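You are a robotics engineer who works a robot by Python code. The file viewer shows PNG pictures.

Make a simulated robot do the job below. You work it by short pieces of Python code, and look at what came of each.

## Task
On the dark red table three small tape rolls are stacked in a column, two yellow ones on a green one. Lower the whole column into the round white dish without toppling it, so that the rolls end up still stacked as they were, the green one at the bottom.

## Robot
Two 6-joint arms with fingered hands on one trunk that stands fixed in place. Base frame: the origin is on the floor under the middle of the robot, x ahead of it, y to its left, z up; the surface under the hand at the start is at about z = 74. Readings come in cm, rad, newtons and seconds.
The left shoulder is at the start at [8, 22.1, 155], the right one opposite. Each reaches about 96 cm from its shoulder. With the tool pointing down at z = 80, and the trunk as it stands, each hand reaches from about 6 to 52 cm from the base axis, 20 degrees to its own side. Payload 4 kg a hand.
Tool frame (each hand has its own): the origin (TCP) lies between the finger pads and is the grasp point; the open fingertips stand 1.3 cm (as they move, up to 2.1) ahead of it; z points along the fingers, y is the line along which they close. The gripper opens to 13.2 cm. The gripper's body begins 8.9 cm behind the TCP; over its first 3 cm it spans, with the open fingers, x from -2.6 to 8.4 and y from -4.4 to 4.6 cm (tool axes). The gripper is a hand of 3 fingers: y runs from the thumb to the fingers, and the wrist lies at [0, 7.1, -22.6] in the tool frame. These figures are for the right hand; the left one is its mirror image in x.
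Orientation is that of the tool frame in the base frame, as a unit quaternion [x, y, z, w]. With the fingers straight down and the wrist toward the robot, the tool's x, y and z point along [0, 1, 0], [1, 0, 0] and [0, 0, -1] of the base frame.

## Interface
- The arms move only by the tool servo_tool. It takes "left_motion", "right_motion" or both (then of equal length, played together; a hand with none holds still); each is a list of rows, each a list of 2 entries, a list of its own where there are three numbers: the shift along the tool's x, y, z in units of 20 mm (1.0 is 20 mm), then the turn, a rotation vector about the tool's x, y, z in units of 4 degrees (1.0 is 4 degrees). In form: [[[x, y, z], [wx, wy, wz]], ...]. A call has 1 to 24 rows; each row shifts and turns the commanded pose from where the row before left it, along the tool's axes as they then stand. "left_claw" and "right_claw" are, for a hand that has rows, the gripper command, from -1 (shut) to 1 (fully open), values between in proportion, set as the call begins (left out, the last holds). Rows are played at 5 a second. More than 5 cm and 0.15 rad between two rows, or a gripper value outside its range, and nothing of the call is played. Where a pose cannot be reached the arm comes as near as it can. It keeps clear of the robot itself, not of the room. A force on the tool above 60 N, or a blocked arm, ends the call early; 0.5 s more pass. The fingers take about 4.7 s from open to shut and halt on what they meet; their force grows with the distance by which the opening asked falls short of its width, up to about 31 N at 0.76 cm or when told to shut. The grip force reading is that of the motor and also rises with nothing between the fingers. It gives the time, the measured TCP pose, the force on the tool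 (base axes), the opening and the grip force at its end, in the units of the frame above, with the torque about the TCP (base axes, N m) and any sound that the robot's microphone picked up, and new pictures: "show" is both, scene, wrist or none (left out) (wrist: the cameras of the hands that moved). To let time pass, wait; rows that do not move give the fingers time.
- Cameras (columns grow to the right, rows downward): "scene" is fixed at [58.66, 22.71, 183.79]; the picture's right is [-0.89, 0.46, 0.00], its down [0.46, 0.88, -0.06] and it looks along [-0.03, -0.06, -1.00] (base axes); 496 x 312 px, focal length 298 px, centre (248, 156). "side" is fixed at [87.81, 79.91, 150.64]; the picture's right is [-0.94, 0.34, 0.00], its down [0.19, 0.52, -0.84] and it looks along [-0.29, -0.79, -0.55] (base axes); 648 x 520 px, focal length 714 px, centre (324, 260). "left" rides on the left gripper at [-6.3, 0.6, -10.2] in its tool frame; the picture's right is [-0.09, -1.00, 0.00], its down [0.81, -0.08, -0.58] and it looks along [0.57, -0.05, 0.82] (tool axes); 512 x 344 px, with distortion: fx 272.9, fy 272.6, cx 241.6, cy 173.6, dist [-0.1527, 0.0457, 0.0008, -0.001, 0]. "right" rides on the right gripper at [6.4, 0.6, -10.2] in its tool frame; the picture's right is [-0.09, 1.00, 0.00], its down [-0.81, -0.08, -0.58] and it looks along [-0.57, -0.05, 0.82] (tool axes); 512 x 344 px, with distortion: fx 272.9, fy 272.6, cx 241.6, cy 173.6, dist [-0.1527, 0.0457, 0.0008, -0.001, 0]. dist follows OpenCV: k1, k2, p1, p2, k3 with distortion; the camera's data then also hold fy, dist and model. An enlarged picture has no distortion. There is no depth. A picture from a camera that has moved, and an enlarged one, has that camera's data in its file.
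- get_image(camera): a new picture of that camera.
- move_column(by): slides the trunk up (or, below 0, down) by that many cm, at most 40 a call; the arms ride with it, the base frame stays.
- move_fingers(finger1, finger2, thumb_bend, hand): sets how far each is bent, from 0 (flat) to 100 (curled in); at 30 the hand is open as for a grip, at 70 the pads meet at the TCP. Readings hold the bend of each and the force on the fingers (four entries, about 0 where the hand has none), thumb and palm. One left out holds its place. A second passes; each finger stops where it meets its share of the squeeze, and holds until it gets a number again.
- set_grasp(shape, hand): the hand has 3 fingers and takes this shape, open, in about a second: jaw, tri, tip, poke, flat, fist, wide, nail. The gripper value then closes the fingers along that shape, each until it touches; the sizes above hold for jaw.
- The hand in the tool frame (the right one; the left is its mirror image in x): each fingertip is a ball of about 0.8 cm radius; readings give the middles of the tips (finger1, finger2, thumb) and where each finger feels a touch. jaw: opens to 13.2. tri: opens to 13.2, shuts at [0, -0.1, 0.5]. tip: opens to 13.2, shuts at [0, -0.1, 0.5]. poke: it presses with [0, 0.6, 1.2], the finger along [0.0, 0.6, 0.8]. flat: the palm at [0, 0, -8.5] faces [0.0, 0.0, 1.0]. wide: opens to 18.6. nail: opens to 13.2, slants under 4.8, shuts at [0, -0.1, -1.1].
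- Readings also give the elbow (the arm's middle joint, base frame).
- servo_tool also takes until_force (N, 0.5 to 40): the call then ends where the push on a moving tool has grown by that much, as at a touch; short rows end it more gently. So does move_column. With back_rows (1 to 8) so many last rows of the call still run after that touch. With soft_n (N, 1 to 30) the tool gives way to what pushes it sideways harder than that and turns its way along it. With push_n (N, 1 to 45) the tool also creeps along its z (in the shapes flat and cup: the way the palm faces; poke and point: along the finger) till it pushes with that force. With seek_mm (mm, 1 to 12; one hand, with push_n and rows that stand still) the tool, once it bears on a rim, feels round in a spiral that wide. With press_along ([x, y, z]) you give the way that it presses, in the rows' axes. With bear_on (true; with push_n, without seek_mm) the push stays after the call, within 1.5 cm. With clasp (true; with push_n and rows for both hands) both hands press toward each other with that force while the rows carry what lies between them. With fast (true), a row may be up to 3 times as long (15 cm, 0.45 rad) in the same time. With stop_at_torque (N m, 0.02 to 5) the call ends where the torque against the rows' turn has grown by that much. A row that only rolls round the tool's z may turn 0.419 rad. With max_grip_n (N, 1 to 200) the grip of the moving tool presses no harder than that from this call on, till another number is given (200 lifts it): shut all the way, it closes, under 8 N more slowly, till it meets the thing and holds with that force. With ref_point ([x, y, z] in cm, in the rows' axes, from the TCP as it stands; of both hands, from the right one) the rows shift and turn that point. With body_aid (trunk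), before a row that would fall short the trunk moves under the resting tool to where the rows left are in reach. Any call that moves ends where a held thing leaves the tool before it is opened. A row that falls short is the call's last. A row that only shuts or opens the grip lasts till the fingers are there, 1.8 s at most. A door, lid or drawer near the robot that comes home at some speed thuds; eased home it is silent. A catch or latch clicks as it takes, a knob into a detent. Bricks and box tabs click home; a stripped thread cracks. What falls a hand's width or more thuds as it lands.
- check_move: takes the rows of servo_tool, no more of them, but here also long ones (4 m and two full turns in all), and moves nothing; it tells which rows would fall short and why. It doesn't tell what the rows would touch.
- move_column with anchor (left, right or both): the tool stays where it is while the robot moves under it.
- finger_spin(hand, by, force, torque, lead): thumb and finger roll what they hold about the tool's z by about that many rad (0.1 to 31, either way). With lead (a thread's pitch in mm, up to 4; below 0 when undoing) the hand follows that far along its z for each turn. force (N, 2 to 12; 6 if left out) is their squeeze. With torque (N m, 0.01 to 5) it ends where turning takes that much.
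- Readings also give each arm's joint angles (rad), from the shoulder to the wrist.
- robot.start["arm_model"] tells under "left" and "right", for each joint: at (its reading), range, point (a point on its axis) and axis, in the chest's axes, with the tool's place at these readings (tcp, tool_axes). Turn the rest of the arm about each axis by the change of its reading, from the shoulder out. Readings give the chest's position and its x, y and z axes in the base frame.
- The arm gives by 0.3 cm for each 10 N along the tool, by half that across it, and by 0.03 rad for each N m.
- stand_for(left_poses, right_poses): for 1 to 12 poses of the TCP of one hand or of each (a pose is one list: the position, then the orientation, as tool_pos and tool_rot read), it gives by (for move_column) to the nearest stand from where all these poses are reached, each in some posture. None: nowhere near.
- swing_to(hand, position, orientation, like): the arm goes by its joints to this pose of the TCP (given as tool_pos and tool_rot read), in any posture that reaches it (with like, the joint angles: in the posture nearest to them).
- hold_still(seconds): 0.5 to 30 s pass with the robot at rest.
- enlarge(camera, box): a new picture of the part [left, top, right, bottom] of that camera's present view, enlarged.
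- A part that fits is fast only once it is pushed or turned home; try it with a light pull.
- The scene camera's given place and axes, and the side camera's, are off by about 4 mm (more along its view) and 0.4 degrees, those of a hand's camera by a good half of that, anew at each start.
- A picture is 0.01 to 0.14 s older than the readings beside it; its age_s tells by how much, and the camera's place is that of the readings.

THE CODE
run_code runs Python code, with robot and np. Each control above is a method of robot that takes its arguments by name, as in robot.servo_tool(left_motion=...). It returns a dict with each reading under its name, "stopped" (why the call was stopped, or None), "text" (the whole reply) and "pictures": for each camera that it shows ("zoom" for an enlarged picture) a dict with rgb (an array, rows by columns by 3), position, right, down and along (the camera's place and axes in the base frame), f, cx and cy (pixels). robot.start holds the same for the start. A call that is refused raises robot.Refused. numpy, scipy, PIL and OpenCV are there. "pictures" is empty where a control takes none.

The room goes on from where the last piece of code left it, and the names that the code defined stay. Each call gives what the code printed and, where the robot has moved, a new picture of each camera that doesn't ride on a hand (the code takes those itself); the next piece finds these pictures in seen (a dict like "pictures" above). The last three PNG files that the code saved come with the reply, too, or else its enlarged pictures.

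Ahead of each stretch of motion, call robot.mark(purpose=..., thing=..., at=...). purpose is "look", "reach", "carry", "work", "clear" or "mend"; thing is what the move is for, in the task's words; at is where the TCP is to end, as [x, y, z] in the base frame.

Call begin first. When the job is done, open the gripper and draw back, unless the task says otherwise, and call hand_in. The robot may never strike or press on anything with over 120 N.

Request:
begin()

```text
The code runs in /workdir/runs/start0.
time_s: 0.0
left_tool_pos: [44.31, 59.33, 96.13]
left_tool_rot: [0.708, 0.707, -0.001, 0.0]
left_ft_force: [0.6, 0.5, 0.4]
left_moment: [-0.01, 0.02, 0.01]
left_grip_width: 13.19
left_gripper_force: 0.2
left_shape: jaw
left_bend: [30.0, 30.0, 30.0]
left_finger forces: [0.1, 0.1, 0.0, 0.0, 0.0, 0.0]
left_fingertips: [[-1.14, 7.34, 0.53], [1.18, 7.38, 0.49], [0.02, -7.54, 0.42]]
left_joint angles: [0.714, 0.553, 0.0, 0.948, -0.485, -2.014, -0.81]
left_elbow: [25.36, 36.83, 124.73]
right_tool_pos: [62.24, -27.47, 96.27]
right_tool_rot: [0.707, 0.707, 0.0, 0.0]
right_ft_force: [0.5, 0.3, -1.0]
right_moment: [0.02, -0.01, -0.02]
right_grip_width: 13.2
right_gripper_force: 0.1
right_shape: jaw
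right_bend: [30.0, 30.0, 30.0]
right_finger forces: [0.0, 0.0, 0.0, 0.1, 0.0, 0.0]
right_fingertips: [[1.18, 7.41, 0.49], [-1.16, 7.35, 0.58], [0.02, -7.52, 0.34]]
right_joint angles: [0.087, 0.777, 0.0, 0.553, -0.063, -2.023, -0.094]
right_elbow: [36.78, -24.55, 130.72]
trunk travel left (down, up): [-80.3, 3.7]
chest position: [0.53, 0.18, 155.07]
chest axes: [[1.0, -0.0004, -0.0032], [0.0004, 1.0, -0.0008], [0.0032, 0.0008, 1.0]]
at 0 s; pictures: scene, side
```

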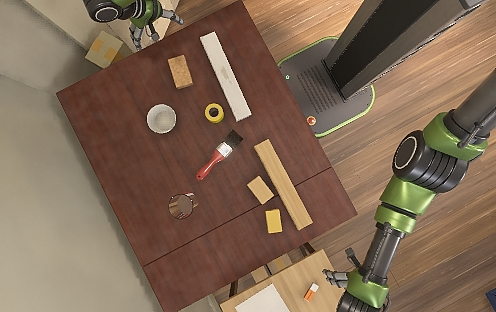

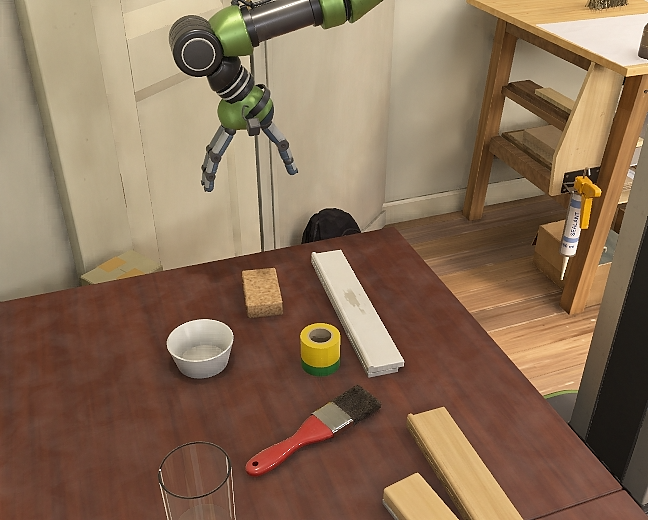

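```python
from PIL import Image
print(robot.start.keys())
print(robot.start["arm_model"])
for k,v in robot.start["pictures"].items():
    print(k,{a:b for a,b in v.items() if a!='rgb'})
z1=robot.enlarge(camera="side",box=[270,300,378,387])
z2=robot.enlarge(camera="side",box=[150,305,258,392])
z3=robot.enlarge(camera="scene",box=[140,80,244,146])
for z in (z1,z2,z3):
    p=z["pictures"]["zoom"]; print(p['rgb'].shape,{a:b for a,b in p.items() if a!='rgb'})
```

```text
dict_keys(['stopped', 'text', 'time_s', 'left_tool_pos', 'left_tool_rot', 'left_ft_force', 'left_moment', 'left_grip_width', 'left_gripper_force', 'left_shape', 'left_bend', 'left_finger forces', 'left_fingertips', 'left_joint angles', 'left_elbow', 'right_tool_pos', 'right_tool_rot', 'right_ft_force', 'right_moment', 'right_grip_width', 'right_gripper_force', 'right_shape', 'right_bend', 'right_finger forces', 'right_fingertips', 'right_joint angles', 'right_elbow', 'trunk travel left (down, up)', 'chest position', 'chest axes', 'pictures', 'arm_model'])
{'left': {'at': [0.71384, 0.55327, 0.0, 0.94806, -0.48468, -2.01428, -0.80948], 'range': [[-1.8675, 1.8675], [-1.15192, 2.16421], [0.0, 0.0], [0.03491, 2.56563], [-2.86234, 2.86234], [-2.00713, 2.00713], [-3.00197, 3.00197]], 'point': [[7.47, 21.94, 10.42], [7.5, 21.95, 0.06], [12.0, 25.83, -9.5], [24.93, 36.99, -29.79], [33.0, 43.97, -34.3], [50.54, 59.16, -35.85], [46.07, 59.18, -41.23]], 'axis': [[-0.0032, -0.0008, 1.0], [0.6547, -0.7559, 0.0015], [0.0, 0.0, 0.0], [0.6547, -0.7559, 0.0015], [-0.7542, -0.6532, 0.0665], [0.5563, -0.6896, -0.4636], [0.6386, -0.0022, 0.7696]], 'slides': [False, False, False, False, False, False, False], 'tcp': [43.6, 59.22, -58.45], 'tool_axes': [[0.0011, 1.0, 0.0019], [1.0, -0.0011, 0.0055], [0.0055, 0.0019, -1.0]]}, 'right':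 {'at': [0.08796, 0.77597, 0.0, 0.55275, -0.06231, -2.02231, -0.09442], 'range': [[-1.8675, 1.8675], [-1.15192, 2.16421], [0.0, 0.0], [0.03491, 2.56563], [-2.86234, 2.86234], [-2.00713, 2.00713], [-3.00197, 3.00197]], 'point': [[7.47, -22.22, 10.38], [7.5, -22.21, 0.02], [15.38, -22.9, -7.99], [36.44, -24.74, -24.0], [46.14, -25.58, -30.27], [68.65, -27.56, -35.78], [64.18, -27.55, -41.16]], 'axis': [[0.0032, 0.0008, -1.0], [-0.0878, -0.9961, -0.0011], [0.0, 0.0, 0.0], [-0.0878, -0.9961, -0.0011], [0.9679, -0.085, -0.2366], [-0.0729, -0.9956, 0.0594], [-0.6389, 0.0009, -0.7693]], 'slides': [False, False, False, False, False, False, False], 'tcp': [61.7, -27.54, -58.37], 'tool_axes': [[0.0004, 1.0, 0.0008], [1.0, -0.0004, 0.0051], [0.0051, 0.0008, -1.0]]}}
scene {'position': array([ 58.66,  22.71, 183.79]), 'right': array([-0.8863,  0.4631,  0.    ]), 'down': array([ 0.4622,  0.8845, -0.0631]), 'along': array([-0.0292, -0.0559, -0.998 ]), 'f': 298.2, 'cx': 248.0, 'cy': 156.0, 'age_s': 0.04}
right {'position': array([ 62.85, -21.18, 106.5 ]), 'right': array([ 9.956e-01, -9.360e-02, -5.000e-04]), 'down': array([-0.0763, -0.8142,  0.5756]), 'along': array([-0.0543, -0.573 , -0.8177]), 'f': 272.9, 'cx': 241.6, 'cy': 173.6, 'fy': 272.6, 'dist': array([-0.1527,  0.0457,  0.0008, -0.001 ,  0.    ]), 'model': 'radial', 'age_s': 0.042}
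left {'position': array([ 44.91,  53.04, 106.25]), 'right': array([-9.957e-01, -9.230e-02,  2.000e-04]), 'down': array([-0.0754,  0.8142,  0.5756]), 'along': array([-0.0533,  0.5731, -0.8177]), 'f': 272.9, 'cx': 241.6, 'cy': 173.6, 'fy': 272.6, 'dist': array([-0.1527,  0.0457,  0.0008, -0.001 ,  0.    ]), 'model': 'radial', 'age_s': 0.043}
side {'position': array([ 87.81,  79.91, 150.64]), 'right': array([-0.9398,  0.3418,  0.    ]), 'down': array([ 0.1874,  0.5153, -0.8362]), 'along': array([-0.2858, -0.7859, -0.5483]), 'f': 714.3, 'cx': 324.0, 'cy': 260.0, 'age_s': 0.031}
(520, 648, 3) {'position': array([ 87.81,  79.91, 150.64]), 'right': array([-0.9398,  0.3418,  0.    ]), 'down': array([ 0.1874,  0.5153, -0.8362]), 'along': array([-0.2858, -0.7859, -0.5483]), 'f': 4269.6, 'cx': 324.0, 'cy': -239.1, 'age_s': 0.031}
(520, 648, 3) {'position': array([ 87.81,  79.91, 150.64]), 'right': array([-0.9398,  0.3418,  0.    ]), 'down': array([ 0.1874,  0.5153, -0.8362]), 'along': array([-0.2858, -0.7859, -0.5483]), 'f': 4269.6, 'cx': 1041.2, 'cy': -269.0, 'age_s': 0.031}
(312, 496, 3) {'position': array([ 58.66,  22.71, 183.79]), 'right': array([-0.8863,  0.4631,  0.    ]), 'down': array([ 0.4622,  0.8845, -0.0631]), 'along': array([-0.0292, -0.0559, -0.998 ]), 'f': 1409.8, 'cx': 512.7, 'cy': 359.3, 'age_s': 0.04}
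at 0 s; pictures: 002_zoom.png, 003_zoom.png, 004_zoom.png
```

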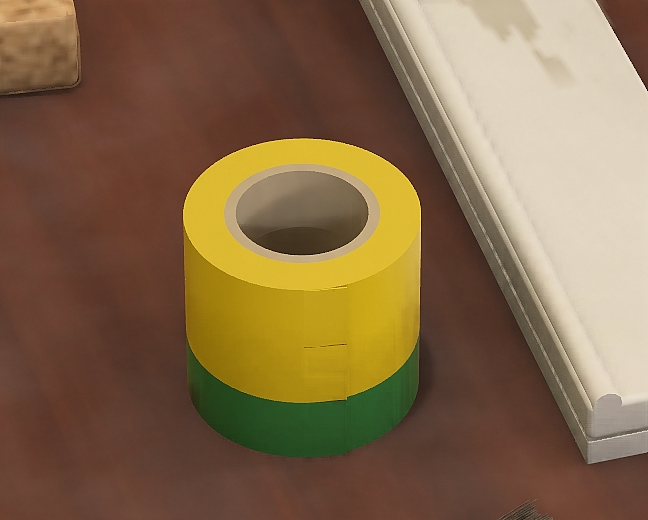

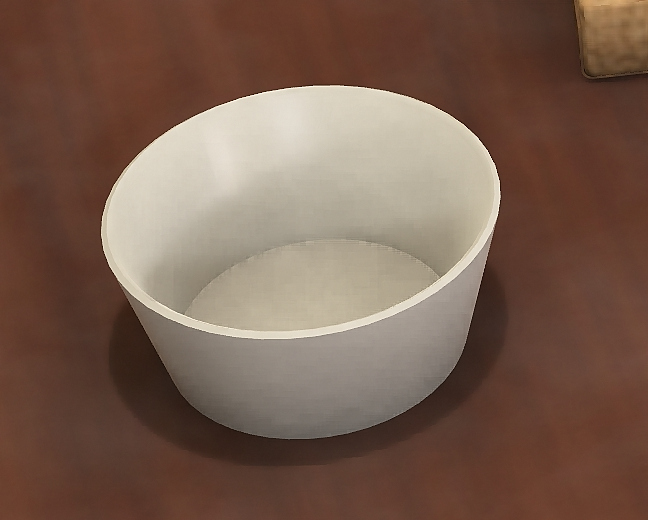

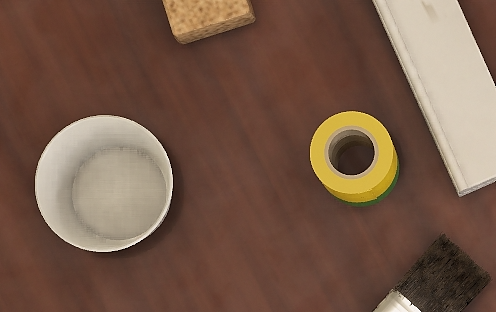

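```python
import cv2
from scipy.optimize import least_squares
from scipy.spatial.transform import Rotation as Rot
P1=z1["pictures"]["zoom"];P2=z2["pictures"]["zoom"];P3=z3["pictures"]["zoom"]
def ray(P,u,v):
    d=P['along']+P['right']*(u-P['cx'])/P['f']+P['down']*(v-P['cy'])/P.get('fy',P['f'])
    return d/np.linalg.norm(d)
def onz(P,u,v,z):
    d=ray(P,u,v);return P['position']+d*(z-P['position'][2])/d[2]
def proj(P,X):
    X=np.atleast_2d(X)-P['position']
    a=X@P['along']
    return np.c_[P['cx']+P['f']*(X@P['right'])/a,P['cy']+P.get('fy',P['f'])*(X@P['down'])/a]
def tri(L):
    A=np.zeros((3,3));b=np.zeros(3)
    for P,u,v in L:
        d=ray(P,u,v);M=np.eye(3)-np.outer(d,d);A+=M;b+=M@P['position']
    X=np.linalg.solve(A,b)
    return X,[np.linalg.norm(np.cross(X-P['position'],ray(P,u,v))) for P,u,v in L]
print('col top',tri([(P1,302,213),(P3,351,152)]))
print('dish rim',tri([(P2,301,210),(P3,104,183.5)]))
print('board corner',tri([(P1,588,463),(P3,461,196)]))
Image.fromarray(P1['rgb']).resize((1296,1040),Image.LANCZOS).save('a.png')
Image.fromarray(P3['rgb']).resize((1488,936),Image.LANCZOS).save('b.png')
Image.fromarray(robot.start['pictures']['right']['rgb']).save('c.png')
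```

```text
col top (array([58.83515315, -2.41692772, 79.2754082 ]), [np.float64(0.3311116253508204), np.float64(0.33111162535081007)])
dish rim (array([76.54885235, -9.25370225, 78.07257665]), [np.float64(0.28626275646525134), np.float64(0.2862627564652387)])
board corner (array([52.83332326,  3.31280841, 73.51926774]), [np.float64(0.26335651406015637), np.float64(0.26335651406015614)])
at 0 s; pictures: a.png, b.png, c.png
```

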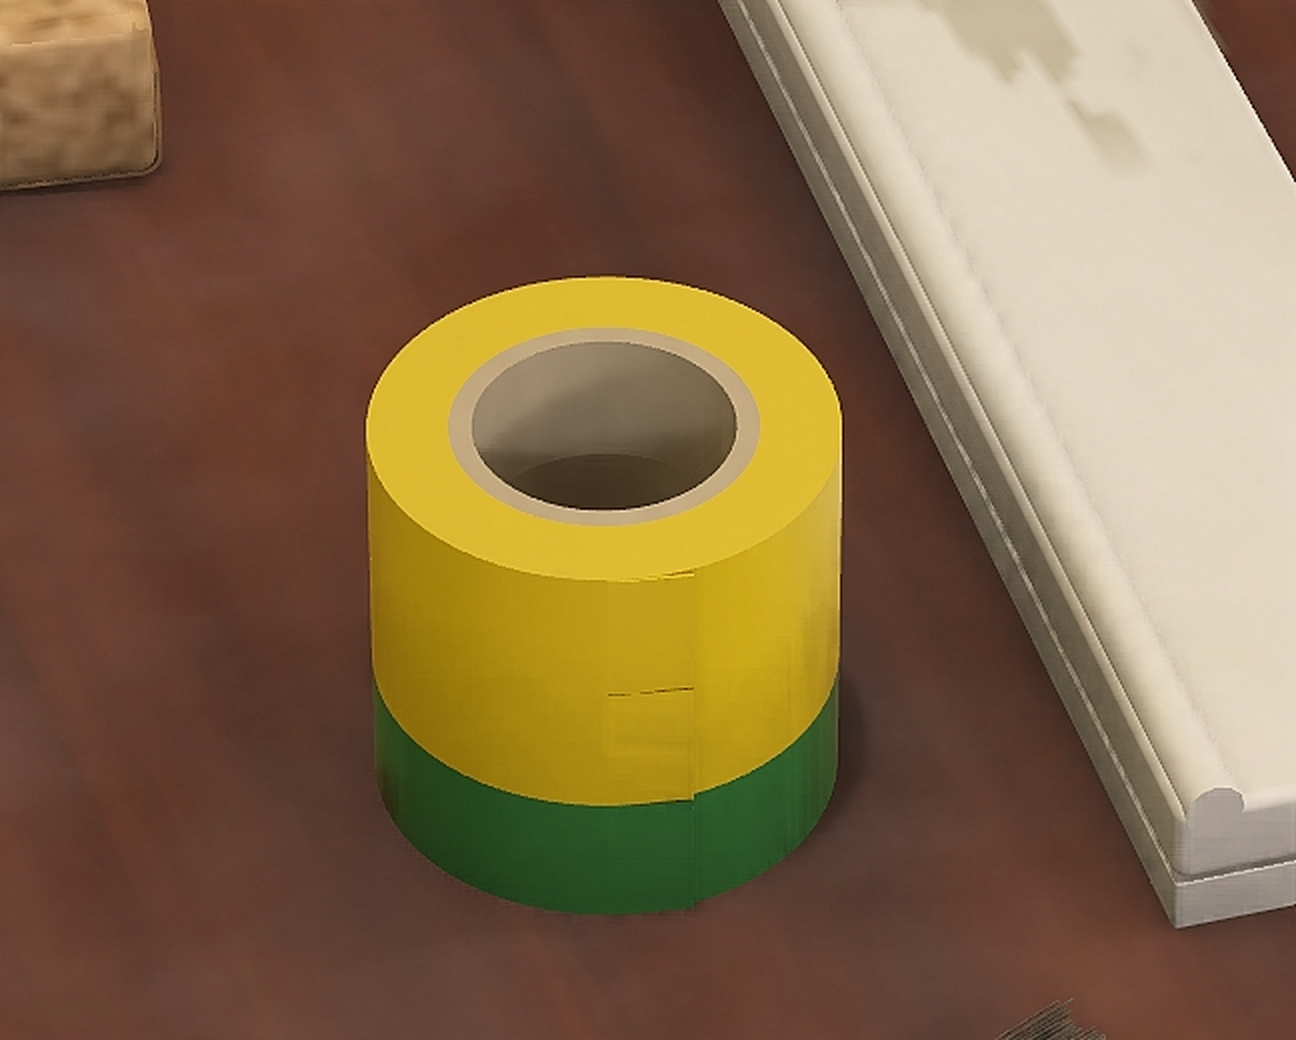

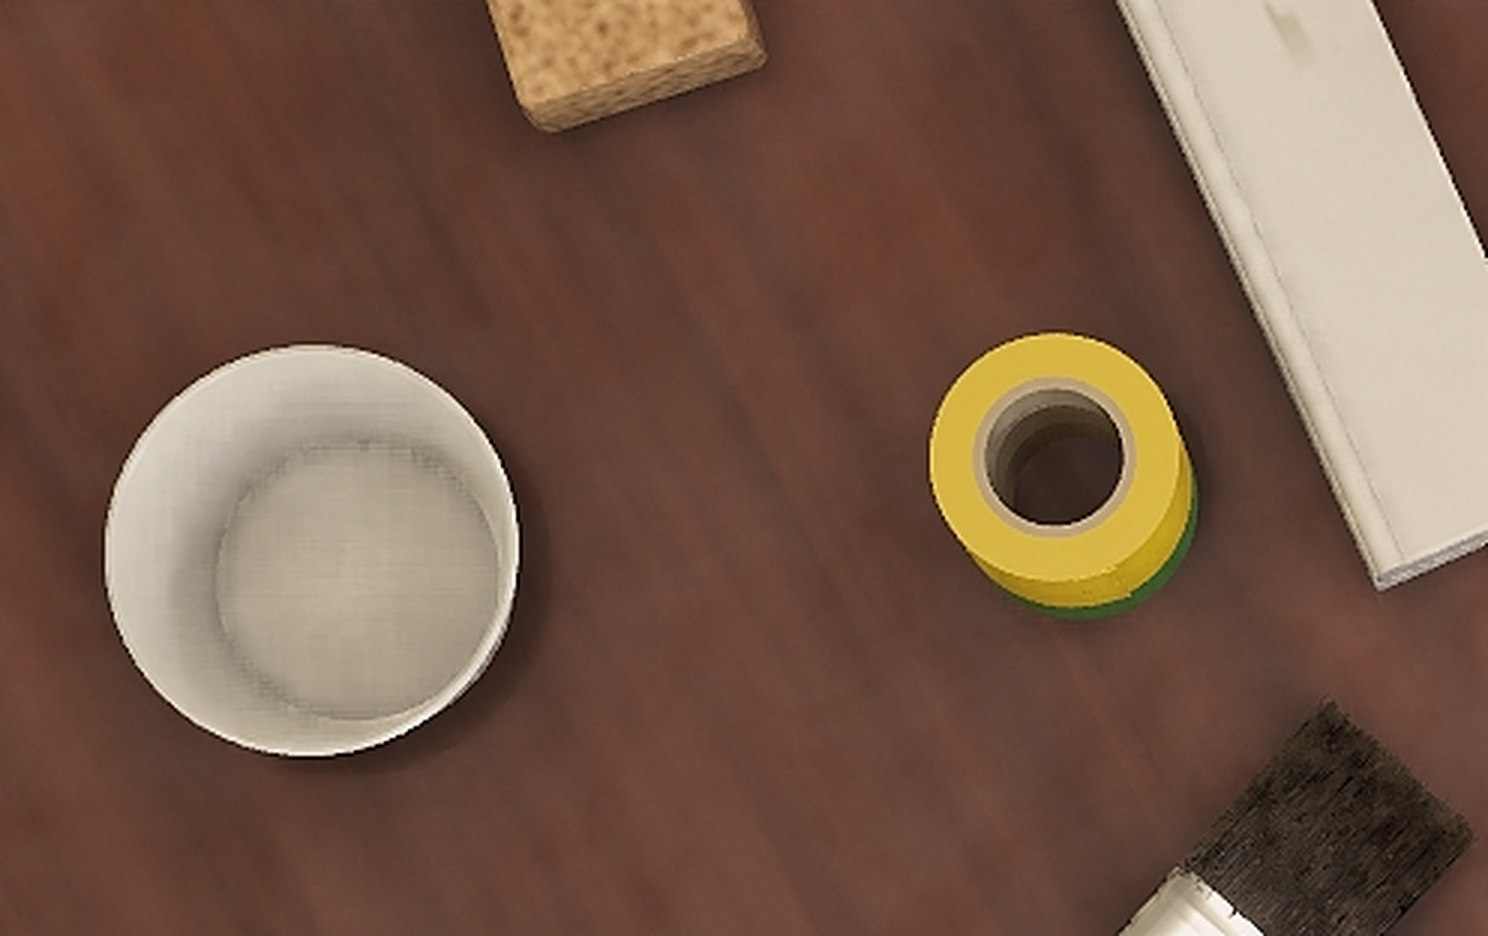

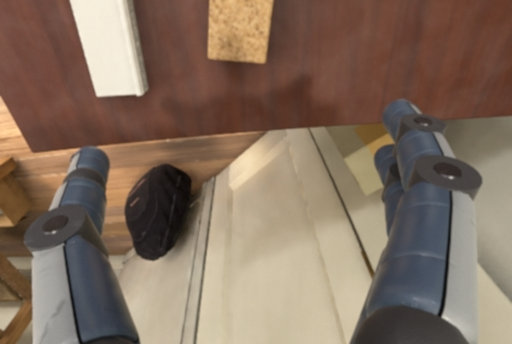

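```python
def circ(c,r,n=200):
    t=np.linspace(0,2*np.pi,n);return np.c_[c[0]+r*np.cos(t),c[1]+r*np.sin(t),np.full(n,c[2])]
def fitc(P,pts,z):
    Q=np.array([onz(P,u,v,z) for u,v in pts])[:,:2]
    r=least_squares(lambda p:np.linalg.norm(Q-p[:2],axis=1)-p[2],[*Q.mean(0),3])
    return np.round(r.x,2),np.round(np.abs(r.fun).max(),3)
h=lambda L,s:[(a/s,b/s) for a,b in L]
print('top side',fitc(P1,h([(366,428),(842,425),(604,276),(604,581)],2),79.3))
print('hole side',fitc(P1,h([(472,427),(737,425),(604,341),(604,510)],2),79.3))
print('top scene',fitc(P3,h([(929,457),(1180,457),(1055,333),(1055,581)],3),79.3))
print('hole scene',fitc(P3,h([(986,457),(1124,457),(1055,389),(1055,525)],3),79.3))
for z in (73.3,73.6,73.9):
    print(z,'bottom side',fitc(P1,h([(382,800),(450,876),(606,914),(760,876),(830,800)],2),z))
for z in (75.3,75.5,75.7):
    print(z,'green top side',fitc(P1,h([(380,692),(450,768),(606,806),(760,768),(835,685)],2),z))
print('rim side',fitc(P2,[(101,235),(500,190),(330,85),(270,339),(150,309),(450,282)],78.1))
print('rim in side',fitc(P2,[(107,235),(495,190),(270,331),(400,305),(180,316)],78.1))
print('rim scene',fitc(P3,h([(104,550),(520,550),(312,345),(312,757)],3),78.1))
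for z in (73.6,73.9,74.2,74.5):
    print(z,'floor scene',fitc(P3,h([(216,580),(499,580),(358,442),(358,720)],3),z),'floor side',fitc(P2,[(186,312),(230,268),(280,247),(340,239),(400,250),(438,275)],z),
     'outer bottom',fitc(P2,[(185,398),(230,428),(300,439),(380,423),(440,385),(458,358)],z-0.3))
zh=robot.enlarge(camera="side",box=[180,80,320,200])
zl=robot.enlarge(camera="scene",box=[105,0,200,60])
```

```text
top side (array([58.55, -2.23,  3.13]), np.float64(0.009))
hole side (array([58.54, -2.24,  1.74]), np.float64(0.001))
top scene (array([59.11, -2.52,  3.13]), np.float64(0.001))
hole scene (array([59.1 , -2.51,  1.72]), np.float64(0.003))
73.3 bottom side (array([58.44, -2.51,  3.15]), np.float64(0.016))
73.6 bottom side (array([58.55, -2.19,  3.13]), np.float64(0.016))
73.9 bottom side (array([58.67, -1.87,  3.12]), np.float64(0.016))
75.3 green top side (array([58.47, -2.4 ,  3.14]), np.float64(0.009))
75.5 green top side (array([58.55, -2.19,  3.13]), np.float64(0.009))
75.7 green top side (array([58.63, -1.97,  3.12]), np.float64(0.009))
rim side (array([76.27, -9.15,  5.23]), np.float64(0.01))
rim in side (array([76.23, -9.28,  5.1 ]), np.float64(0.034))
rim scene (array([76.82, -9.36,  5.25]), np.float64(0.001))
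73.6 floor scene (array([76.89, -9.45,  3.71]), np.float64(0.015)) floor side (array([76.2 , -9.45,  3.74]), np.float64(0.011)) outer bottom (array([76.23, -9.42,  4.  ]), np.float64(0.018))
73.9 floor scene (array([76.84, -9.37,  3.7 ]), np.float64(0.015)) floor side (array([76.24, -9.11,  3.72]), np.float64(0.011)) outer bottom (array([76.28, -9.07,  3.98]), np.float64(0.018))
74.2 floor scene (array([76.79, -9.28,  3.69]), np.float64(0.015)) floor side (array([76.29, -8.76,  3.71]), np.float64(0.011)) outer bottom (array([76.32, -8.72,  3.97]), np.float64(0.018))
74.5 floor scene (array([76.74, -9.19,  3.68]), np.float64(0.015)) floor side (array([76.33, -8.41,  3.69]), np.float64(0.011)) outer bottom (array([76.37, -8.38,  3.95]), np.float64(0.018))
at 0 s; pictures: 005_zoom.png, 006_zoom.png
```

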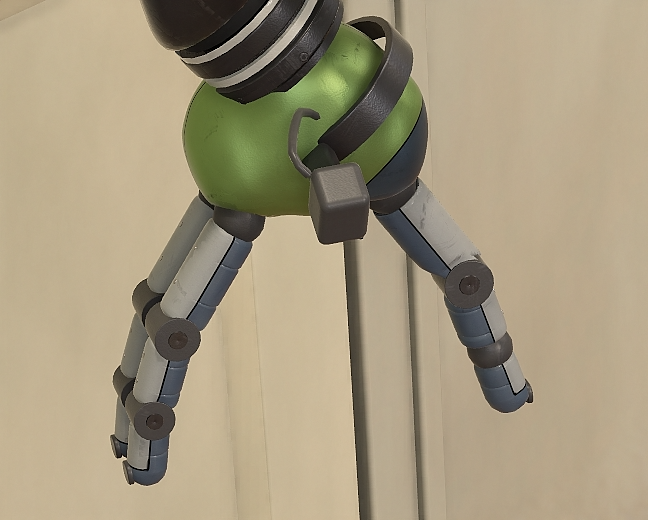

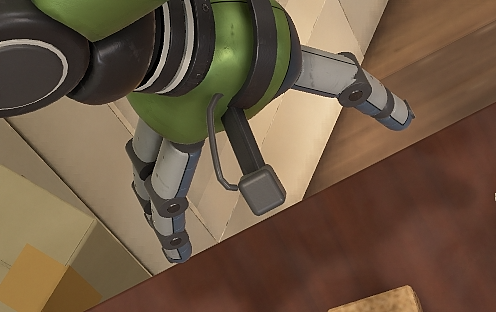

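```python
PH=zh["pictures"]["zoom"];PL=zl["pictures"]["zoom"]
s=robot.start
Rr=Rot.from_quat(s['right_tool_rot']).as_matrix();pr=np.array(s['right_tool_pos'])
def ontool(P,u,v,x,R=Rr,p=pr):
    o=R.T@(P['position']-p);d=R.T@ray(P,u,v);return np.round(o+d*(x-o[0])/d[0],2)
print('f1 tip',ontool(PH,147,466,1.2),'dip',ontool(PH,154,421,2.15),'pip',ontool(PH,178,340,2.25),'mcp',ontool(PH,238,218,1.2))
print('th tip',ontool(PH,506,392,0),'dip',ontool(PH,489,346,0),'pip',ontool(PH,470,286,1.15),'mcp',ontool(PH,395,195,0))
print('nail',ontool(PH,126,472,1.2),ontool(PH,531,392,0))
zr=robot.enlarge(camera="right",box=[0,0,512,344]);PR=zr["pictures"]["zoom"]
print({a:b for a,b in PR.items() if a!='rgb'})
print(robot.start['text'])
```

```text
f1 tip [1.2  7.3  0.73] dip [ 2.15  7.03 -1.59] pip [ 2.25  5.86 -4.79] mcp [ 1.2   3.02 -8.83]
th tip [ 0.   -7.57  0.63] dip [ 0.   -6.91 -1.49] pip [ 1.15 -5.87 -4.71] mcp [ 0.   -3.36 -8.36]
nail [1.2  8.12 0.84] [ 0.   -8.62  0.81]
{'position': array([ 62.85, -21.18, 106.5 ]), 'right': array([ 9.956e-01, -9.360e-02, -5.000e-04]), 'down': array([-0.0763, -0.8142,  0.5756]), 'along': array([-0.0543, -0.573 , -0.8177]), 'f': 237.9, 'cx': 240.5, 'cy': 174.9, 'age_s': 0.042}
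time_s: 0.0
left_tool_pos: [44.31, 59.33, 96.13]
left_tool_rot: [0.708, 0.707, -0.001, 0.0]
left_ft_force: [0.6, 0.5, 0.4]
left_moment: [-0.01, 0.02, 0.01]
left_grip_width: 13.19
left_gripper_force: 0.2
left_shape: jaw
left_bend: [30.0, 30.0, 30.0]
left_finger forces: [0.1, 0.1, 0.0, 0.0, 0.0, 0.0]
left_fingertips: [[-1.14, 7.34, 0.53], [1.18, 7.38, 0.49], [0.02, -7.54, 0.42]]
left_joint angles: [0.714, 0.553, 0.0, 0.948, -0.485, -2.014, -0.81]
left_elbow: [25.36, 36.83, 124.73]
right_tool_pos: [62.24, -27.47, 96.27]
right_tool_rot: [0.707, 0.707, 0.0, 0.0]
right_ft_force: [0.5, 0.3, -1.0]
right_moment: [0.02, -0.01, -0.02]
right_grip_width: 13.2
right_gripper_force: 0.1
right_shape: jaw
right_bend: [30.0, 30.0, 30.0]
right_finger forces: [0.0, 0.0, 0.0, 0.1, 0.0, 0.0]
right_fingertips: [[1.18, 7.41, 0.49], [-1.16, 7.35, 0.58], [0.02, -7.52, 0.34]]
right_joint angles: [0.087, 0.777, 0.0, 0.553, -0.063, -2.023, -0.094]
right_elbow: [36.78, -24.55, 130.72]
trunk travel left (down, up): [-80.3, 3.7]
chest position: [0.53, 0.18, 155.07]
chest axes: [[1.0, -0.0004, -0.0032], [0.0004, 1.0, -0.0008], [0.0032, 0.0008, 1.0]]
at 0 s; pictures: 007_zoom.png
```

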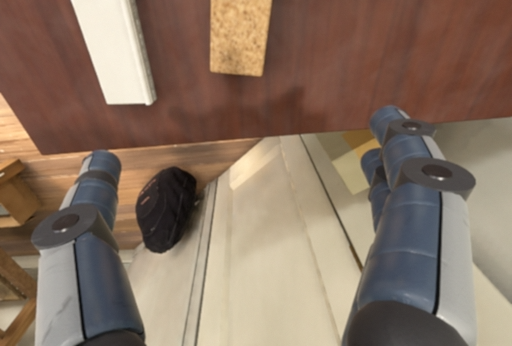

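```python
def Rdown(yaw,tilt=0):
    R0=np.array([[0,1,0],[1,0,0],[0,0,-1.]]).T
    return Rot.from_euler('z',yaw,degrees=True).as_matrix()@R0@Rot.from_euler('x',tilt,degrees=True).as_matrix()
def pose(p,R): return [*map(float,p),*map(float,Rot.from_matrix(R).as_quat())]
COL=np.array([58.83,-2.38]);DISH=np.array([76.55,-9.25])
for yaw in (0,30,60,90,120,150,180,-30,-60,-90,-120,-150):
    R=Rdown(yaw)
    r=robot.stand_for(right_poses=[pose([*COL,88],R),pose([*COL,75.5],R),pose([*DISH,86],R),pose([*DISH,76],R)])
    print(yaw,r['text'][:200])
AM=s['arm_model']['right']
CH=np.array(s['chest position']);CA=np.array(s['chest axes']).T
def fk(q,dz=0,pts=False):
    R=np.eye(3);t=np.zeros(3);out=[]
    for i in range(7):
        a=np.array(AM['axis'][i]);p=np.array(AM['point'][i]);out.append(CH+[0,0,dz]+CA@(R@p+t))
        Ri=Rot.from_rotvec(a*(q[i]-AM['at'][i])).as_matrix()
        t=t+R@(p-Ri@p);R=R@Ri
    P=CH+[0,0,dz]+CA@(R@np.array(AM['tcp'])+t);Rt=CA@R@np.array(AM['tool_axes']).T
    return (P,Rt,out) if pts else (P,Rt)
def ik(p,R,dz,q0):
    idx=[0,1,3,4,5,6]
    def f(x):
        q=np.zeros(7);q[idx]=x;P,Rt=fk(q,dz)
        return np.r_[P-p,30*Rot.from_matrix(Rt@R.T).as_rotvec()]
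    r=least_squares(f,np.array(q0)[idx]);q=np.zeros(7);q[idx]=r.x
    return q,np.linalg.norm(r.fun)
for dz in (-20,-30,-40):
  for yaw in (0,45,90,-45,-90,-135):
    o=[]
    for p in ([*COL,88],[*COL,75.5],[*DISH,76]):
        q,e=ik(np.array(p),Rdown(yaw),dz,AM['at']);o.append((np.round(q[[0,1,3,4,5,6]],2).tolist(),round(e,1)))
    print(dz,yaw,o)
```

```text
0 by: None
30 by: None
60 by: None
90 by: None
120 by: None
150 by: -40.0
180 by: -50.0
-30 by: None
-60 by: None
-90 by: None
-120 by: -40.0
-150 by: -30.0
-20 0 [([-0.33, 0.69, 1.05, 0.31, -2.39, 0.48], np.float64(0.0)), ([-0.33, 0.8, 0.48, 0.22, -1.94, 0.34], np.float64(0.0)), ([-0.17, 1.01, 0.21, 0.11, -1.71, 0.15], np.float64(10.2))]
-20 45 [([-0.42, 0.68, 1.06, -0.34, -2.38, -0.54], np.float64(0.0)), ([-0.42, 0.79, 0.5, -0.25, -1.94, -0.38], np.float64(0.0)), ([-0.23, 1.01, 0.21, -0.35, -1.64, -0.5], np.float64(9.5))]
-20 90 [([-0.48, 0.57, 1.26, -0.71, -2.08, -1.36], np.float64(0.0)), ([-0.48, 0.59, 0.86, -0.62, -1.78, -1.11], np.float64(0.0)), ([-0.28, 0.98, 0.21, -0.68, -1.34, -1.08], np.float64(6.6))]
-20 -45 [([-0.26, 0.58, 1.25, 0.7, -2.1, 1.32], np.float64(0.0)), ([-0.26, 0.6, 0.84, 0.61, -1.79, 1.07], np.float64(0.0)), ([-0.11, 1.0, 0.21, 0.52, -1.52, 0.78], np.float64(8.3))]
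-20 -90 [([-0.24, 0.42, 1.49, 0.68, -1.69, 1.98], np.float64(0.0)), ([-0.24, 0.4, 1.16, 0.68, -1.41, 1.75], np.float64(0.0)), ([-0.09, 0.97, 0.21, 0.76, -1.14, 1.34], np.float64(4.8))]
-20 -135 [([-0.31, 0.31, 1.66, 0.31, -1.35, 2.69], np.float64(0.0)), ([-0.31, 0.27, 1.35, 0.35, -1.01, 2.57], np.float64(0.0)), ([-0.12, 0.95, 0.21, 0.68, -0.67, 2.04], np.float64(1.4))]
-30 0 [([-0.33, 0.75, 1.24, 0.43, -2.62, 0.63], np.float64(0.0)), ([-0.33, 0.69, 0.98, 0.29, -2.32, 0.45], np.float64(0.0)), ([-0.17, 1.13, 0.21, 0.12, -1.89, 0.17], np.float64(7.1))]
-30 45 [([-0.42, 0.75, 1.24, -0.47, -2.6, -0.7], np.float64(0.0)), ([-0.42, 0.68, 0.99, -0.32, -2.31, -0.51], np.float64(0.0)), ([-0.24, 1.13, 0.21, -0.36, -1.81, -0.55], np.float64(6.4))]
-30 90 [([-0.48, 0.65, 1.43, -0.82, -2.25, -1.57], np.float64(0.0)), ([-0.48, 0.56, 1.2, -0.69, -2.03, -1.31], np.float64(0.0)), ([-0.28, 1.11, 0.21, -0.67, -1.49, -1.17], np.float64(3.2))]
-30 -45 [([-0.26, 0.65, 1.41, 0.82, -2.28, 1.53], np.float64(0.0)), ([-0.26, 0.57, 1.19, 0.67, -2.05, 1.27], np.float64(0.0)), ([-0.11, 1.12, 0.21, 0.53, -1.68, 0.85], np.float64(5.1))]
-30 -90 [([-0.24, 0.52, 1.65, 0.71, -1.88, 2.14], np.float64(0.0)), ([-0.24, 0.41, 1.44, 0.68, -1.63, 1.93], np.float64(0.0)), ([-0.08, 1.1, 0.21, 0.72, -1.29, 1.45], np.float64(1.3))]
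-30 -135 [([-0.31, 0.42, 1.81, 0.3, -1.59, 2.77], np.float64(0.0)), ([-0.31, 0.3, 1.61, 0.31, -1.28, 2.67], np.float64(0.0)), ([-0.12, 0.81, 0.77, 0.47, -1.05, 2.35], np.float64(0.0))]
-40 0 [([-0.33, 0.87, 1.32, 0.65, -2.79, 0.88], np.float64(0.0)), ([-0.33, 0.73, 1.2, 0.39, -2.57, 0.59], np.float64(0.0)), ([-0.17, 1.26, 0.21, 0.12, -2.06, 0.19], np.float64(5.0))]
-40 45 [([-0.42, 0.87, 1.33, -0.71, -2.78, -0.96], np.float64(0.0)), ([-0.42, 0.72, 1.21, -0.43, -2.55, -0.65], np.float64(0.0)), ([-0.24, 1.25, 0.21, -0.38, -1.97, -0.6], np.float64(4.2))]
-40 90 [([-0.48, 0.78, 1.5, -0.98, -2.39, -1.79], np.float64(0.0)), ([-0.48, 0.62, 1.39, -0.79, -2.21, -1.51], np.float64(0.0)), ([-0.28, 1.24, 0.21, -0.67, -1.64, -1.27], np.float64(0.9))]
-40 -45 [([-0.26, 0.79, 1.49, 0.98, -2.41, 1.76], np.float64(0.0)), ([-0.26, 0.63, 1.38, 0.78, -2.24, 1.47], np.float64(0.0)), ([-0.11, 1.25, 0.21, 0.55, -1.84, 0.93], np.float64(2.9))]
-40 -90 [([-0.24, 0.67, 1.72, 0.78, -2.04, 2.31], np.float64(0.0)), ([-0.24, 0.49, 1.62, 0.7, -1.83, 2.1], np.float64(0.0)), ([-0.08, 1.42, -0.18, 0.74, -1.27, 1.41], np.float64(0.0))]
-40 -135 [([-0.31, 0.59, 1.89, 0.31, -1.82, 2.84], np.float64(0.0)), ([-0.31, 0.39, 1.78, 0.3, -1.53, 2.75], np.float64(0.0)), ([-0.12, 0.83, 1.03, 0.42, -1.3, 2.48], np.float64(0.0))]
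at 0 s; pictures: scene, side
```

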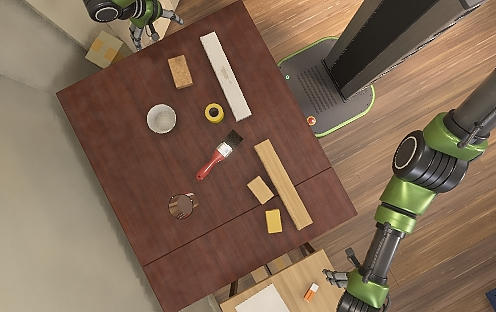

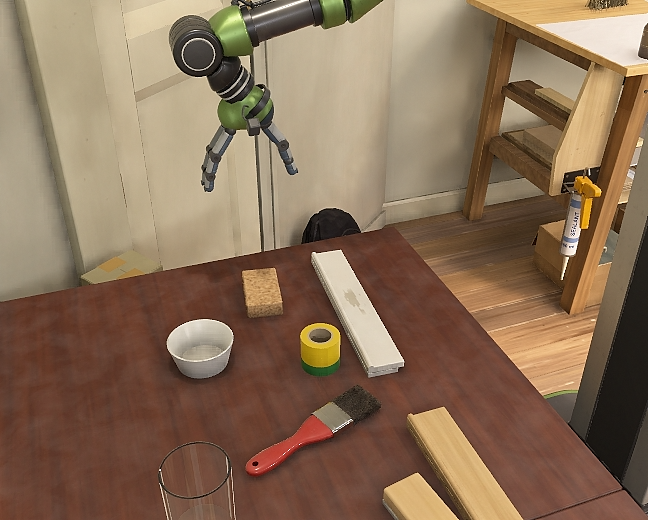

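```python
zL=robot.enlarge(camera="left",box=[0,0,512,344]);PLw=zL["pictures"]["zoom"]
zS=robot.enlarge(camera="scene",box=[240,200,416,311]);PS2=zS["pictures"]["zoom"]
print('board edge',onz(P3,461,196,73.6),onz(P3,371,0,73.6),onz(P1,588,463,73.6),onz(P1,359,0,73.6))
print('brush',onz(P3,443,233,74),onz(P3,392,290,74))
for dz in (-22,-26,-30,-34):
  for yaw in (150,160):
    o=[]
    for p in ([*COL,96],[*COL,75.5],[*DISH,86],[*DISH,75.5]):
        q,e=ik(np.array(p),Rdown(yaw),dz,[-.4,.4,0,1.4,-.3,-1.2,-2.6]);o.append((np.round(q[[0,1,3,4,5,6]],2).tolist(),round(float(e),1)))
    print(dz,yaw,o)
def rows_between(p0,R0,poses):
    rows=[];p=np.array(p0,float);R=R0.copy()
    for p1,R1 in poses:
        d=R.T@(np.array(p1)-p);w=Rot.from_matrix(R.T@R1).as_rotvec()
        rows.append([(d/2).tolist(),(np.degrees(w)/4).tolist()]);p=np.array(p1,float);R=R1
    return rows
def ease(n,a=0.2):
    t=(np.arange(n)+.5)/n;v=np.minimum(1,np.minimum(t,1-t)/a);return np.cumsum(v)/v.sum()
pl=np.array(s['left_tool_pos']);Rl=Rot.from_quat(s['left_tool_rot']).as_matrix()
for zt in (96,104,114):
    tgt=np.array([57.5,-1.9,zt]);q=np.array(AM['at']);Q=[]
    ps=[(pr+(tgt-pr)*u,Rdown(158*u)) for u in ease(24,.15)]
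    for p,R in ps:
        q,e=ik(p,R,0,q);Q.append(q)
    print(zt,np.round(np.min(Q,0),2),np.round(np.max(Q,0),2))
    print(robot.check_move(right_motion=rows_between(pr,Rr,ps))['text'])
for d in ([0,0,20],[-20,0,0],[-20,-5,0],[-15,0,5]):
    print(d,robot.check_move(left_motion=rows_between(pl,Rl,[(pl+np.array(d)*u,Rl) for u in ease(24)]))['text'])
```

```text
board edge [53.07256005  3.20816422 73.6       ] [ 52.16104231 -14.08318195  73.6       ] [52.63861922  3.51898303 73.6       ] [ 51.174077 -17.727415  73.6     ]
brush [55.69617096  5.22549056 74.        ] [61.30413456  7.36798781 74.        ]
-22 150 [([-0.48, 0.47, 1.73, -0.58, -1.74, -2.38], 0.0), ([-0.48, 0.34, 1.32, -0.6, -1.29, -2.08], 0.0), ([-0.26, 0.83, 0.8, -0.52, -1.14, -2.26], 0.0), ([-0.25, 0.97, 0.21, -0.71, -0.76, -1.94], 1.1)]
-22 160 [([-0.46, 0.45, 1.77, -0.49, -1.68, -2.52], 0.0), ([-0.46, 0.31, 1.36, -0.53, -1.2, -2.25], 0.0), ([-0.24, 0.79, 0.87, -0.42, -1.09, -2.46], 0.0), ([-0.24, 0.97, 0.21, -0.62, -0.66, -2.15], 0.5)]
-26 150 [([-0.48, 0.53, 1.77, -0.59, -1.82, -2.43], 0.0), ([-0.48, 0.34, 1.43, -0.58, -1.38, -2.14], 0.0), ([-0.26, 0.83, 0.92, -0.5, -1.24, -2.32], 0.0), ([-0.26, 0.91, 0.45, -0.61, -0.92, -2.1], 0.0)]
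-26 160 [([-0.46, 0.51, 1.8, -0.5, -1.76, -2.57], 0.0), ([-0.46, 0.31, 1.47, -0.51, -1.3, -2.31], 0.0), ([-0.24, 0.8, 0.97, -0.4, -1.19, -2.51], 0.0), ([-0.24, 0.84, 0.58, -0.49, -0.87, -2.34], 0.0)]
-30 150 [([-0.48, 0.6, 1.79, -0.61, -1.9, -2.49], 0.0), ([-0.48, 0.36, 1.52, -0.58, -1.47, -2.2], 0.0), ([-0.26, 0.84, 1.0, -0.48, -1.33, -2.37], 0.0), ([-0.26, 0.84, 0.7, -0.54, -1.07, -2.21], 0.0)]
-30 160 [([-0.46, 0.58, 1.83, -0.51, -1.85, -2.61], 0.0), ([-0.46, 0.33, 1.56, -0.49, -1.39, -2.37], 0.0), ([-0.24, 0.82, 1.05, -0.38, -1.28, -2.55], 0.0), ([-0.24, 0.8, 0.78, -0.43, -1.01, -2.43], 0.0)]
-34 150 [([-0.48, 0.67, 1.81, -0.63, -1.97, -2.54], 0.0), ([-0.48, 0.38, 1.6, -0.57, -1.56, -2.26], 0.0), ([-0.26, 0.87, 1.06, -0.47, -1.42, -2.41], 0.0), ([-0.26, 0.82, 0.85, -0.51, -1.18, -2.29], 0.0)]
-34 160 [([-0.46, 0.65, 1.84, -0.52, -1.92, -2.66], 0.0), ([-0.46, 0.36, 1.64, -0.49, -1.49, -2.42], 0.0), ([-0.24, 0.85, 1.11, -0.37, -1.36, -2.59], 0.0), ([-0.24, 0.79, 0.91, -0.41, -1.13, -2.48], 0.0)]
96 [-0.49  0.29  0.    0.5  -0.7  -2.03 -2.18] [ 0.08  0.8   0.    1.35 -0.07 -1.2  -0.11]
right hand would fall short: row 3 (row 3: joint 5 at its end (1 is at the shoulder); short by 0.5 cm and 0.052 rad; another posture of the arm reaches the last pose; with body_aid the robot looks for a place from which the rows are in reach)
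right fingertips at the last pose, as now bent (base frame): [[50.1, -0.2, 95.7], [51.0, 2.0, 95.7], [64.3, -4.7, 95.8]]
104 [-0.49  0.3   0.    0.5  -0.71 -2.08 -2.3 ] [ 0.08  0.8   0.    1.56 -0.07 -1.39 -0.11]
right hand would fall short: row 2, 3, 4, 6 (row 2: joint 5 at its end (1 is at the shoulder); short by 0.5 cm and 0.035 rad; another posture of the arm reaches the last pose; with body_aid the robot looks for a place from which the rows are in reach)
right fingertips at the last pose, as now bent (base frame): [[50.1, -0.2, 103.7], [51.0, 2.0, 103.7], [64.3, -4.7, 103.8]]
114 [-0.49  0.38  0.    0.51 -0.74 -2.15 -2.43] [ 0.08  0.8   0.    1.74 -0.07 -1.62 -0.11]
right hand would fall short: row 2, 3, 4, 5, 6, 7, 8 (row 2: joint 5 at its end (1 is at the shoulder); short by 0.7 cm and 0.052 rad; another posture of the arm reaches the last pose; with body_aid the robot looks for a place from which the rows are in reach)
right fingertips at the last pose, as now bent (base frame): [[50.1, -0.2, 113.7], [51.0, 2.0, 113.7], [64.3, -4.7, 113.8]]
[0, 0, 20] left hand would fall short: row 2, 3, 4, 5, 6, 7, 8, 9, 10, 11, 12, 13, 14, 15, 16, 17, 18, 19, 20, 21, 22, 23 (row 2: joint 5 at its end (1 is at the shoulder); short by 0.4 cm and 0.0 rad; no clear posture reaches the last pose from here; with body_aid the robot looks for a place from which the rows are in reach)
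left fingertips at the last pose, as now bent (base frame): [[51.5, 58.0, 115.8], [51.5, 60.4, 115.8], [36.6, 59.3, 115.9]]
[-20, 0, 0] left hand would fall short: row 3, 5, 7, 9, 11, 13, 16 (row 3: joint 5 at its end (1 is at the shoulder); short by 0.7 cm and 0.0 rad; another posture of the arm reaches the last pose; with body_aid the robot looks for a place from which the rows are in reach)
left fingertips at the last pose, as now bent (base frame): [[31.5, 58.1, 95.8], [31.5, 60.5, 95.8], [16.6, 59.3, 95.9]]
[-20, -5, 0] left hand would fall short: row 3, 4, 5, 6, 7, 8, 9, 10, 11, 12, 14, 16, 19 (row 3: joint 5 at its end (1 is at the shoulder); short by 0.7 cm and 0.0 rad; no clear posture reaches the last pose from here; it does with the tool turned by [0.262, 0.0, 0.0] rad about the base axes; with body_aid the robot looks for a place from which the rows are in reach)
left fingertips at the last pose, as now bent (base frame): [[31.5, 53.1, 95.8], [31.5, 55.5, 95.8], [16.6, 54.3, 95.9]]
[-15, 0, 5] left hand would fall short: row 3, 4, 5, 6, 7, 8, 9, 10, 11, 12, 13, 14, 15, 16, 17, 19, 21 (row 3: joint 5 at its end (1 is at the shoulder); short by 0.6 cm and 0.0 rad; no clear posture reaches the last pose from here; it does with the tool turned by [0.192, -0.192, 0.0] rad about the base axes; with body_aid the robot looks for a place from which the rows are in reach)
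left fingertips at the last pose, as now bent (base frame): [[36.5, 58.1, 100.8], [36.5, 60.5, 100.8], [21.6, 59.3, 100.9]]
at 0 s; pictures: scene, side, 021_zoom.png, 022_zoom.png
```

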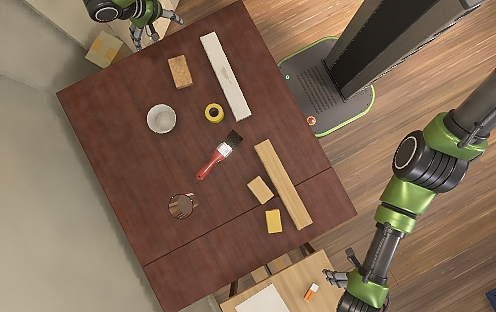

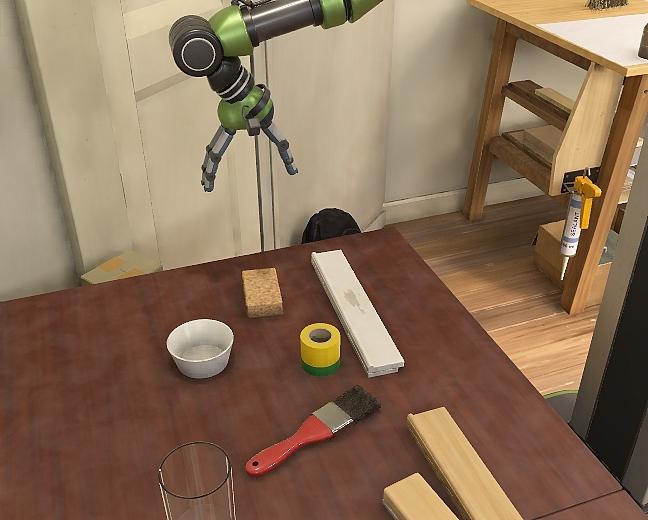

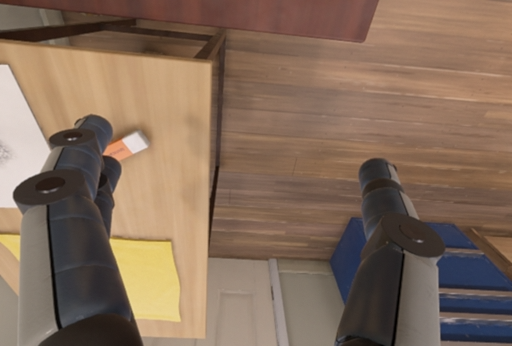

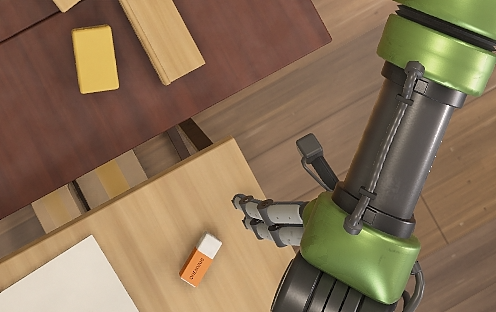

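```python
print('light table corner',tri([(PLw,212,62),(PS2,234,138)]),'red corner',tri([(PLw,365,42),(PS2,332,40)]))
def fkm(M,q):
    R=np.eye(3);t=np.zeros(3);out=[]
    for i in range(7):
        a=np.array(M['axis'][i]);p=np.array(M['point'][i]);out.append(CH+CA@(R@p+t))
        Ri=Rot.from_rotvec(a*(q[i]-M['at'][i])).as_matrix()
        t=t+R@(p-Ri@p);R=R@Ri
    return CH+CA@(R@np.array(M['tcp'])+t),CA@R@np.array(M['tool_axes']).T,out
ML=s['arm_model']['left'];ql=np.array(ML['at'])
p0l,R0l,_=fkm(ML,ql)
dq=np.array([0,-0.05,0,0.62,0,0.06,0])
psl=[]
for u in ease(24,.15):
    p,R,o=fkm(ML,ql+dq*u);psl.append((p-p0l+pl,Rot.from_matrix(R@R0l.T@Rl).as_matrix()))
print(psl[-1][0],np.round(o,1))
tgt=np.array([57.5,-1.9,94.]);q=np.array(AM['at']);Q=[]
psr=[]
for u in ease(24,.15):
    p=pr+(tgt-pr)*u+np.array([0,0,-1.5])*np.sin(np.pi*min(1,u*1.5))
    R=Rot.from_euler('y',-4*np.sin(np.pi*min(1,u*1.5)),degrees=True).as_matrix()@Rdown(158*u)
    psr.append((p,R));q,e=ik(p,R,0,q);Q.append(q)
print(np.round(np.array(Q)[:,5],2))
rl=rows_between(pl,Rl,psl);rr=rows_between(pr,Rr,psr)
print(robot.check_move(left_motion=rl,right_motion=rr)['text'])
```

```text
light table corner (array([47.48674004, 58.12122183, 77.29335152]), [np.float64(0.2052091930042428), np.float64(0.20520919300424129)]) red corner (array([28.81878015, 54.97922783, 71.21520516]), [np.float64(0.3253159259995809), np.float64(0.32531592599958103)])
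[ 52.36548492  66.41328186 115.49590903] [[  8.   22.1 165.4]
 [  8.   22.1 155.1]
 [ 12.1  25.7 145.2]
 [ 24.2  36.1 124.1]
 [ 32.9  43.6 126. ]
 [ 48.3  57.  137.1]
 [ 46.7  59.6 130.9]]
[-1.99 -2.   -2.   -2.   -1.98 -1.96 -1.93 -1.9  -1.87 -1.83 -1.8  -1.76
 -1.71 -1.67 -1.62 -1.57 -1.5  -1.43 -1.37 -1.3  -1.23 -1.18 -1.16 -1.15]
every row is in reach
left fingertips at the last pose, as now bent (base frame): [[59.1, 64.5, 118.0], [58.9, 66.7, 119.0], [45.6, 67.4, 112.1]]
right fingertips at the last pose, as now bent (base frame): [[50.0, -0.2, 93.6], [50.9, 2.0, 93.6], [64.3, -4.7, 93.7]]
at 0 s; pictures: scene, side
```

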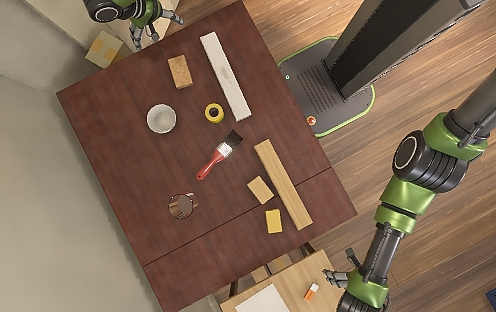

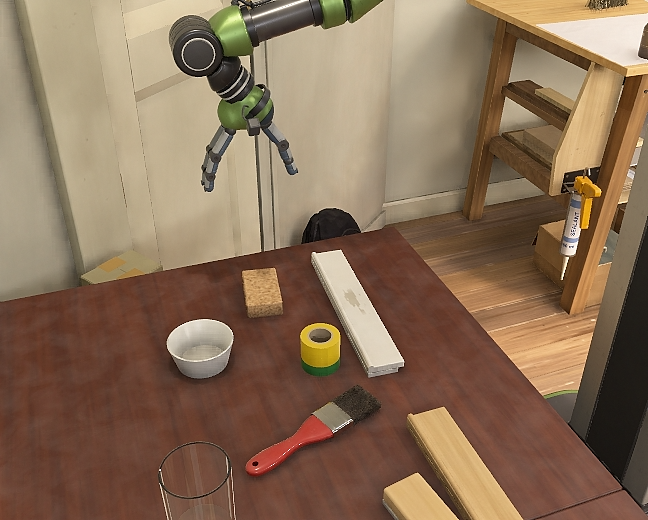

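```python
dq=np.array([0,-0.05,0,0.82,0,0.06,0])
psl=[]
for u in ease(24,.15):
    p,R,o=fkm(ML,ql+dq*u);psl.append((p-p0l+pl,Rot.from_matrix(R@R0l.T@Rl).as_matrix()))
rl=rows_between(pl,Rl,psl)
c=robot.check_move(left_motion=rl,right_motion=rr)['text'];print(c)
assert c.startswith('every row')
robot.mark(purpose="reach",thing="column of tape rolls",at=tgt.tolist())
r=robot.servo_tool(left_motion=rl,right_motion=rr,right_claw=0.15,show="wrist")
print(r['text'])
def cur(r): return np.array(r['right_tool_pos']),Rot.from_quat(r['right_tool_rot']).as_matrix()
SIDE=s['pictures']['side'];SCENE=s['pictures']['scene']
def zoom(cam,X,w):
    P={'side':SIDE,'scene':SCENE}[cam];u,v=proj(P,np.array(X,float))[0];hh=w*P['rgb'].shape[0]/P['rgb'].shape[1]
    return robot.enlarge(camera=cam,box=[int(u-w/2),int(v-hh/2),int(u+w/2),int(v+hh/2)])['pictures']['zoom']
p,R=cur(r);r1=r
PH2=zoom('side',p+[0,0,4],125)
W1=robot.enlarge(camera="right",box=[0,0,512,344])['pictures']['zoom']
```

```text
every row is in reach
left fingertips at the last pose, as now bent (base frame): [[59.2, 64.7, 127.0], [58.9, 66.7, 128.2], [46.8, 68.4, 119.6]]
right fingertips at the last pose, as now bent (base frame): [[50.0, -0.2, 93.6], [50.9, 2.0, 93.6], [64.3, -4.7, 93.7]]
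time_s: 6.0
left_tool_pos: [52.77, 66.82, 123.92]
left_tool_rot: [0.657, 0.64, 0.397, 0.023]
left_ft_force: [-0.7, 0.8, 0.5]
left_moment: [-0.03, 0.0, -0.04]
left_grip_width: 13.19
left_gripper_force: 0.0
left_shape: jaw
left_bend: [30.0, 30.0, 30.0]
left_finger forces: [0.1, 0.0, 0.0, 0.0, 0.0, 0.0]
left_fingertips: [[-1.14, 7.34, 0.53], [1.18, 7.38, 0.49], [0.02, -7.54, 0.42]]
left_joint angles: [0.709, 0.506, 0.0, 1.775, -0.492, -1.969, -0.81]
left_elbow: [24.16, 36.42, 123.93]
right_tool_pos: [57.29, -1.69, 94.18]
right_tool_rot: [-0.558, 0.83, 0.001, 0.0]
right_ft_force: [0.9, 0.0, -0.1]
right_moment: [0.01, -0.01, -0.04]
right_grip_width: 7.59
right_gripper_force: 0.1
right_shape: jaw
right_bend: [47.0, 47.0, 47.0]
right_finger forces: [0.0, 0.0, 0.0, 0.1, 0.1, 0.0]
right_fingertips: [[1.2, 4.56, 0.58], [-1.15, 4.6, 0.64], [0.01, -4.65, 0.37]]
right_joint angles: [-0.49, 0.279, 0.0, 1.309, -0.569, -1.161, -2.147]
right_elbow: [20.94, -15.41, 120.01]
left joints allow a turn about the tool's z of: [2.094, 0.0]
right joints allow a turn about the tool's z of: [5.411, -0.524]
trunk travel left (down, up): [-80.3, 3.7]
chest position: [0.28, 0.24, 154.97]
chest axes: [[1.0, 0.0, -0.0024], [0.0, 1.0, -0.0014], [0.0024, 0.0014, 1.0]]
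at 6 s; pictures: scene, side, 035_zoom.png, 036_zoom.png
```

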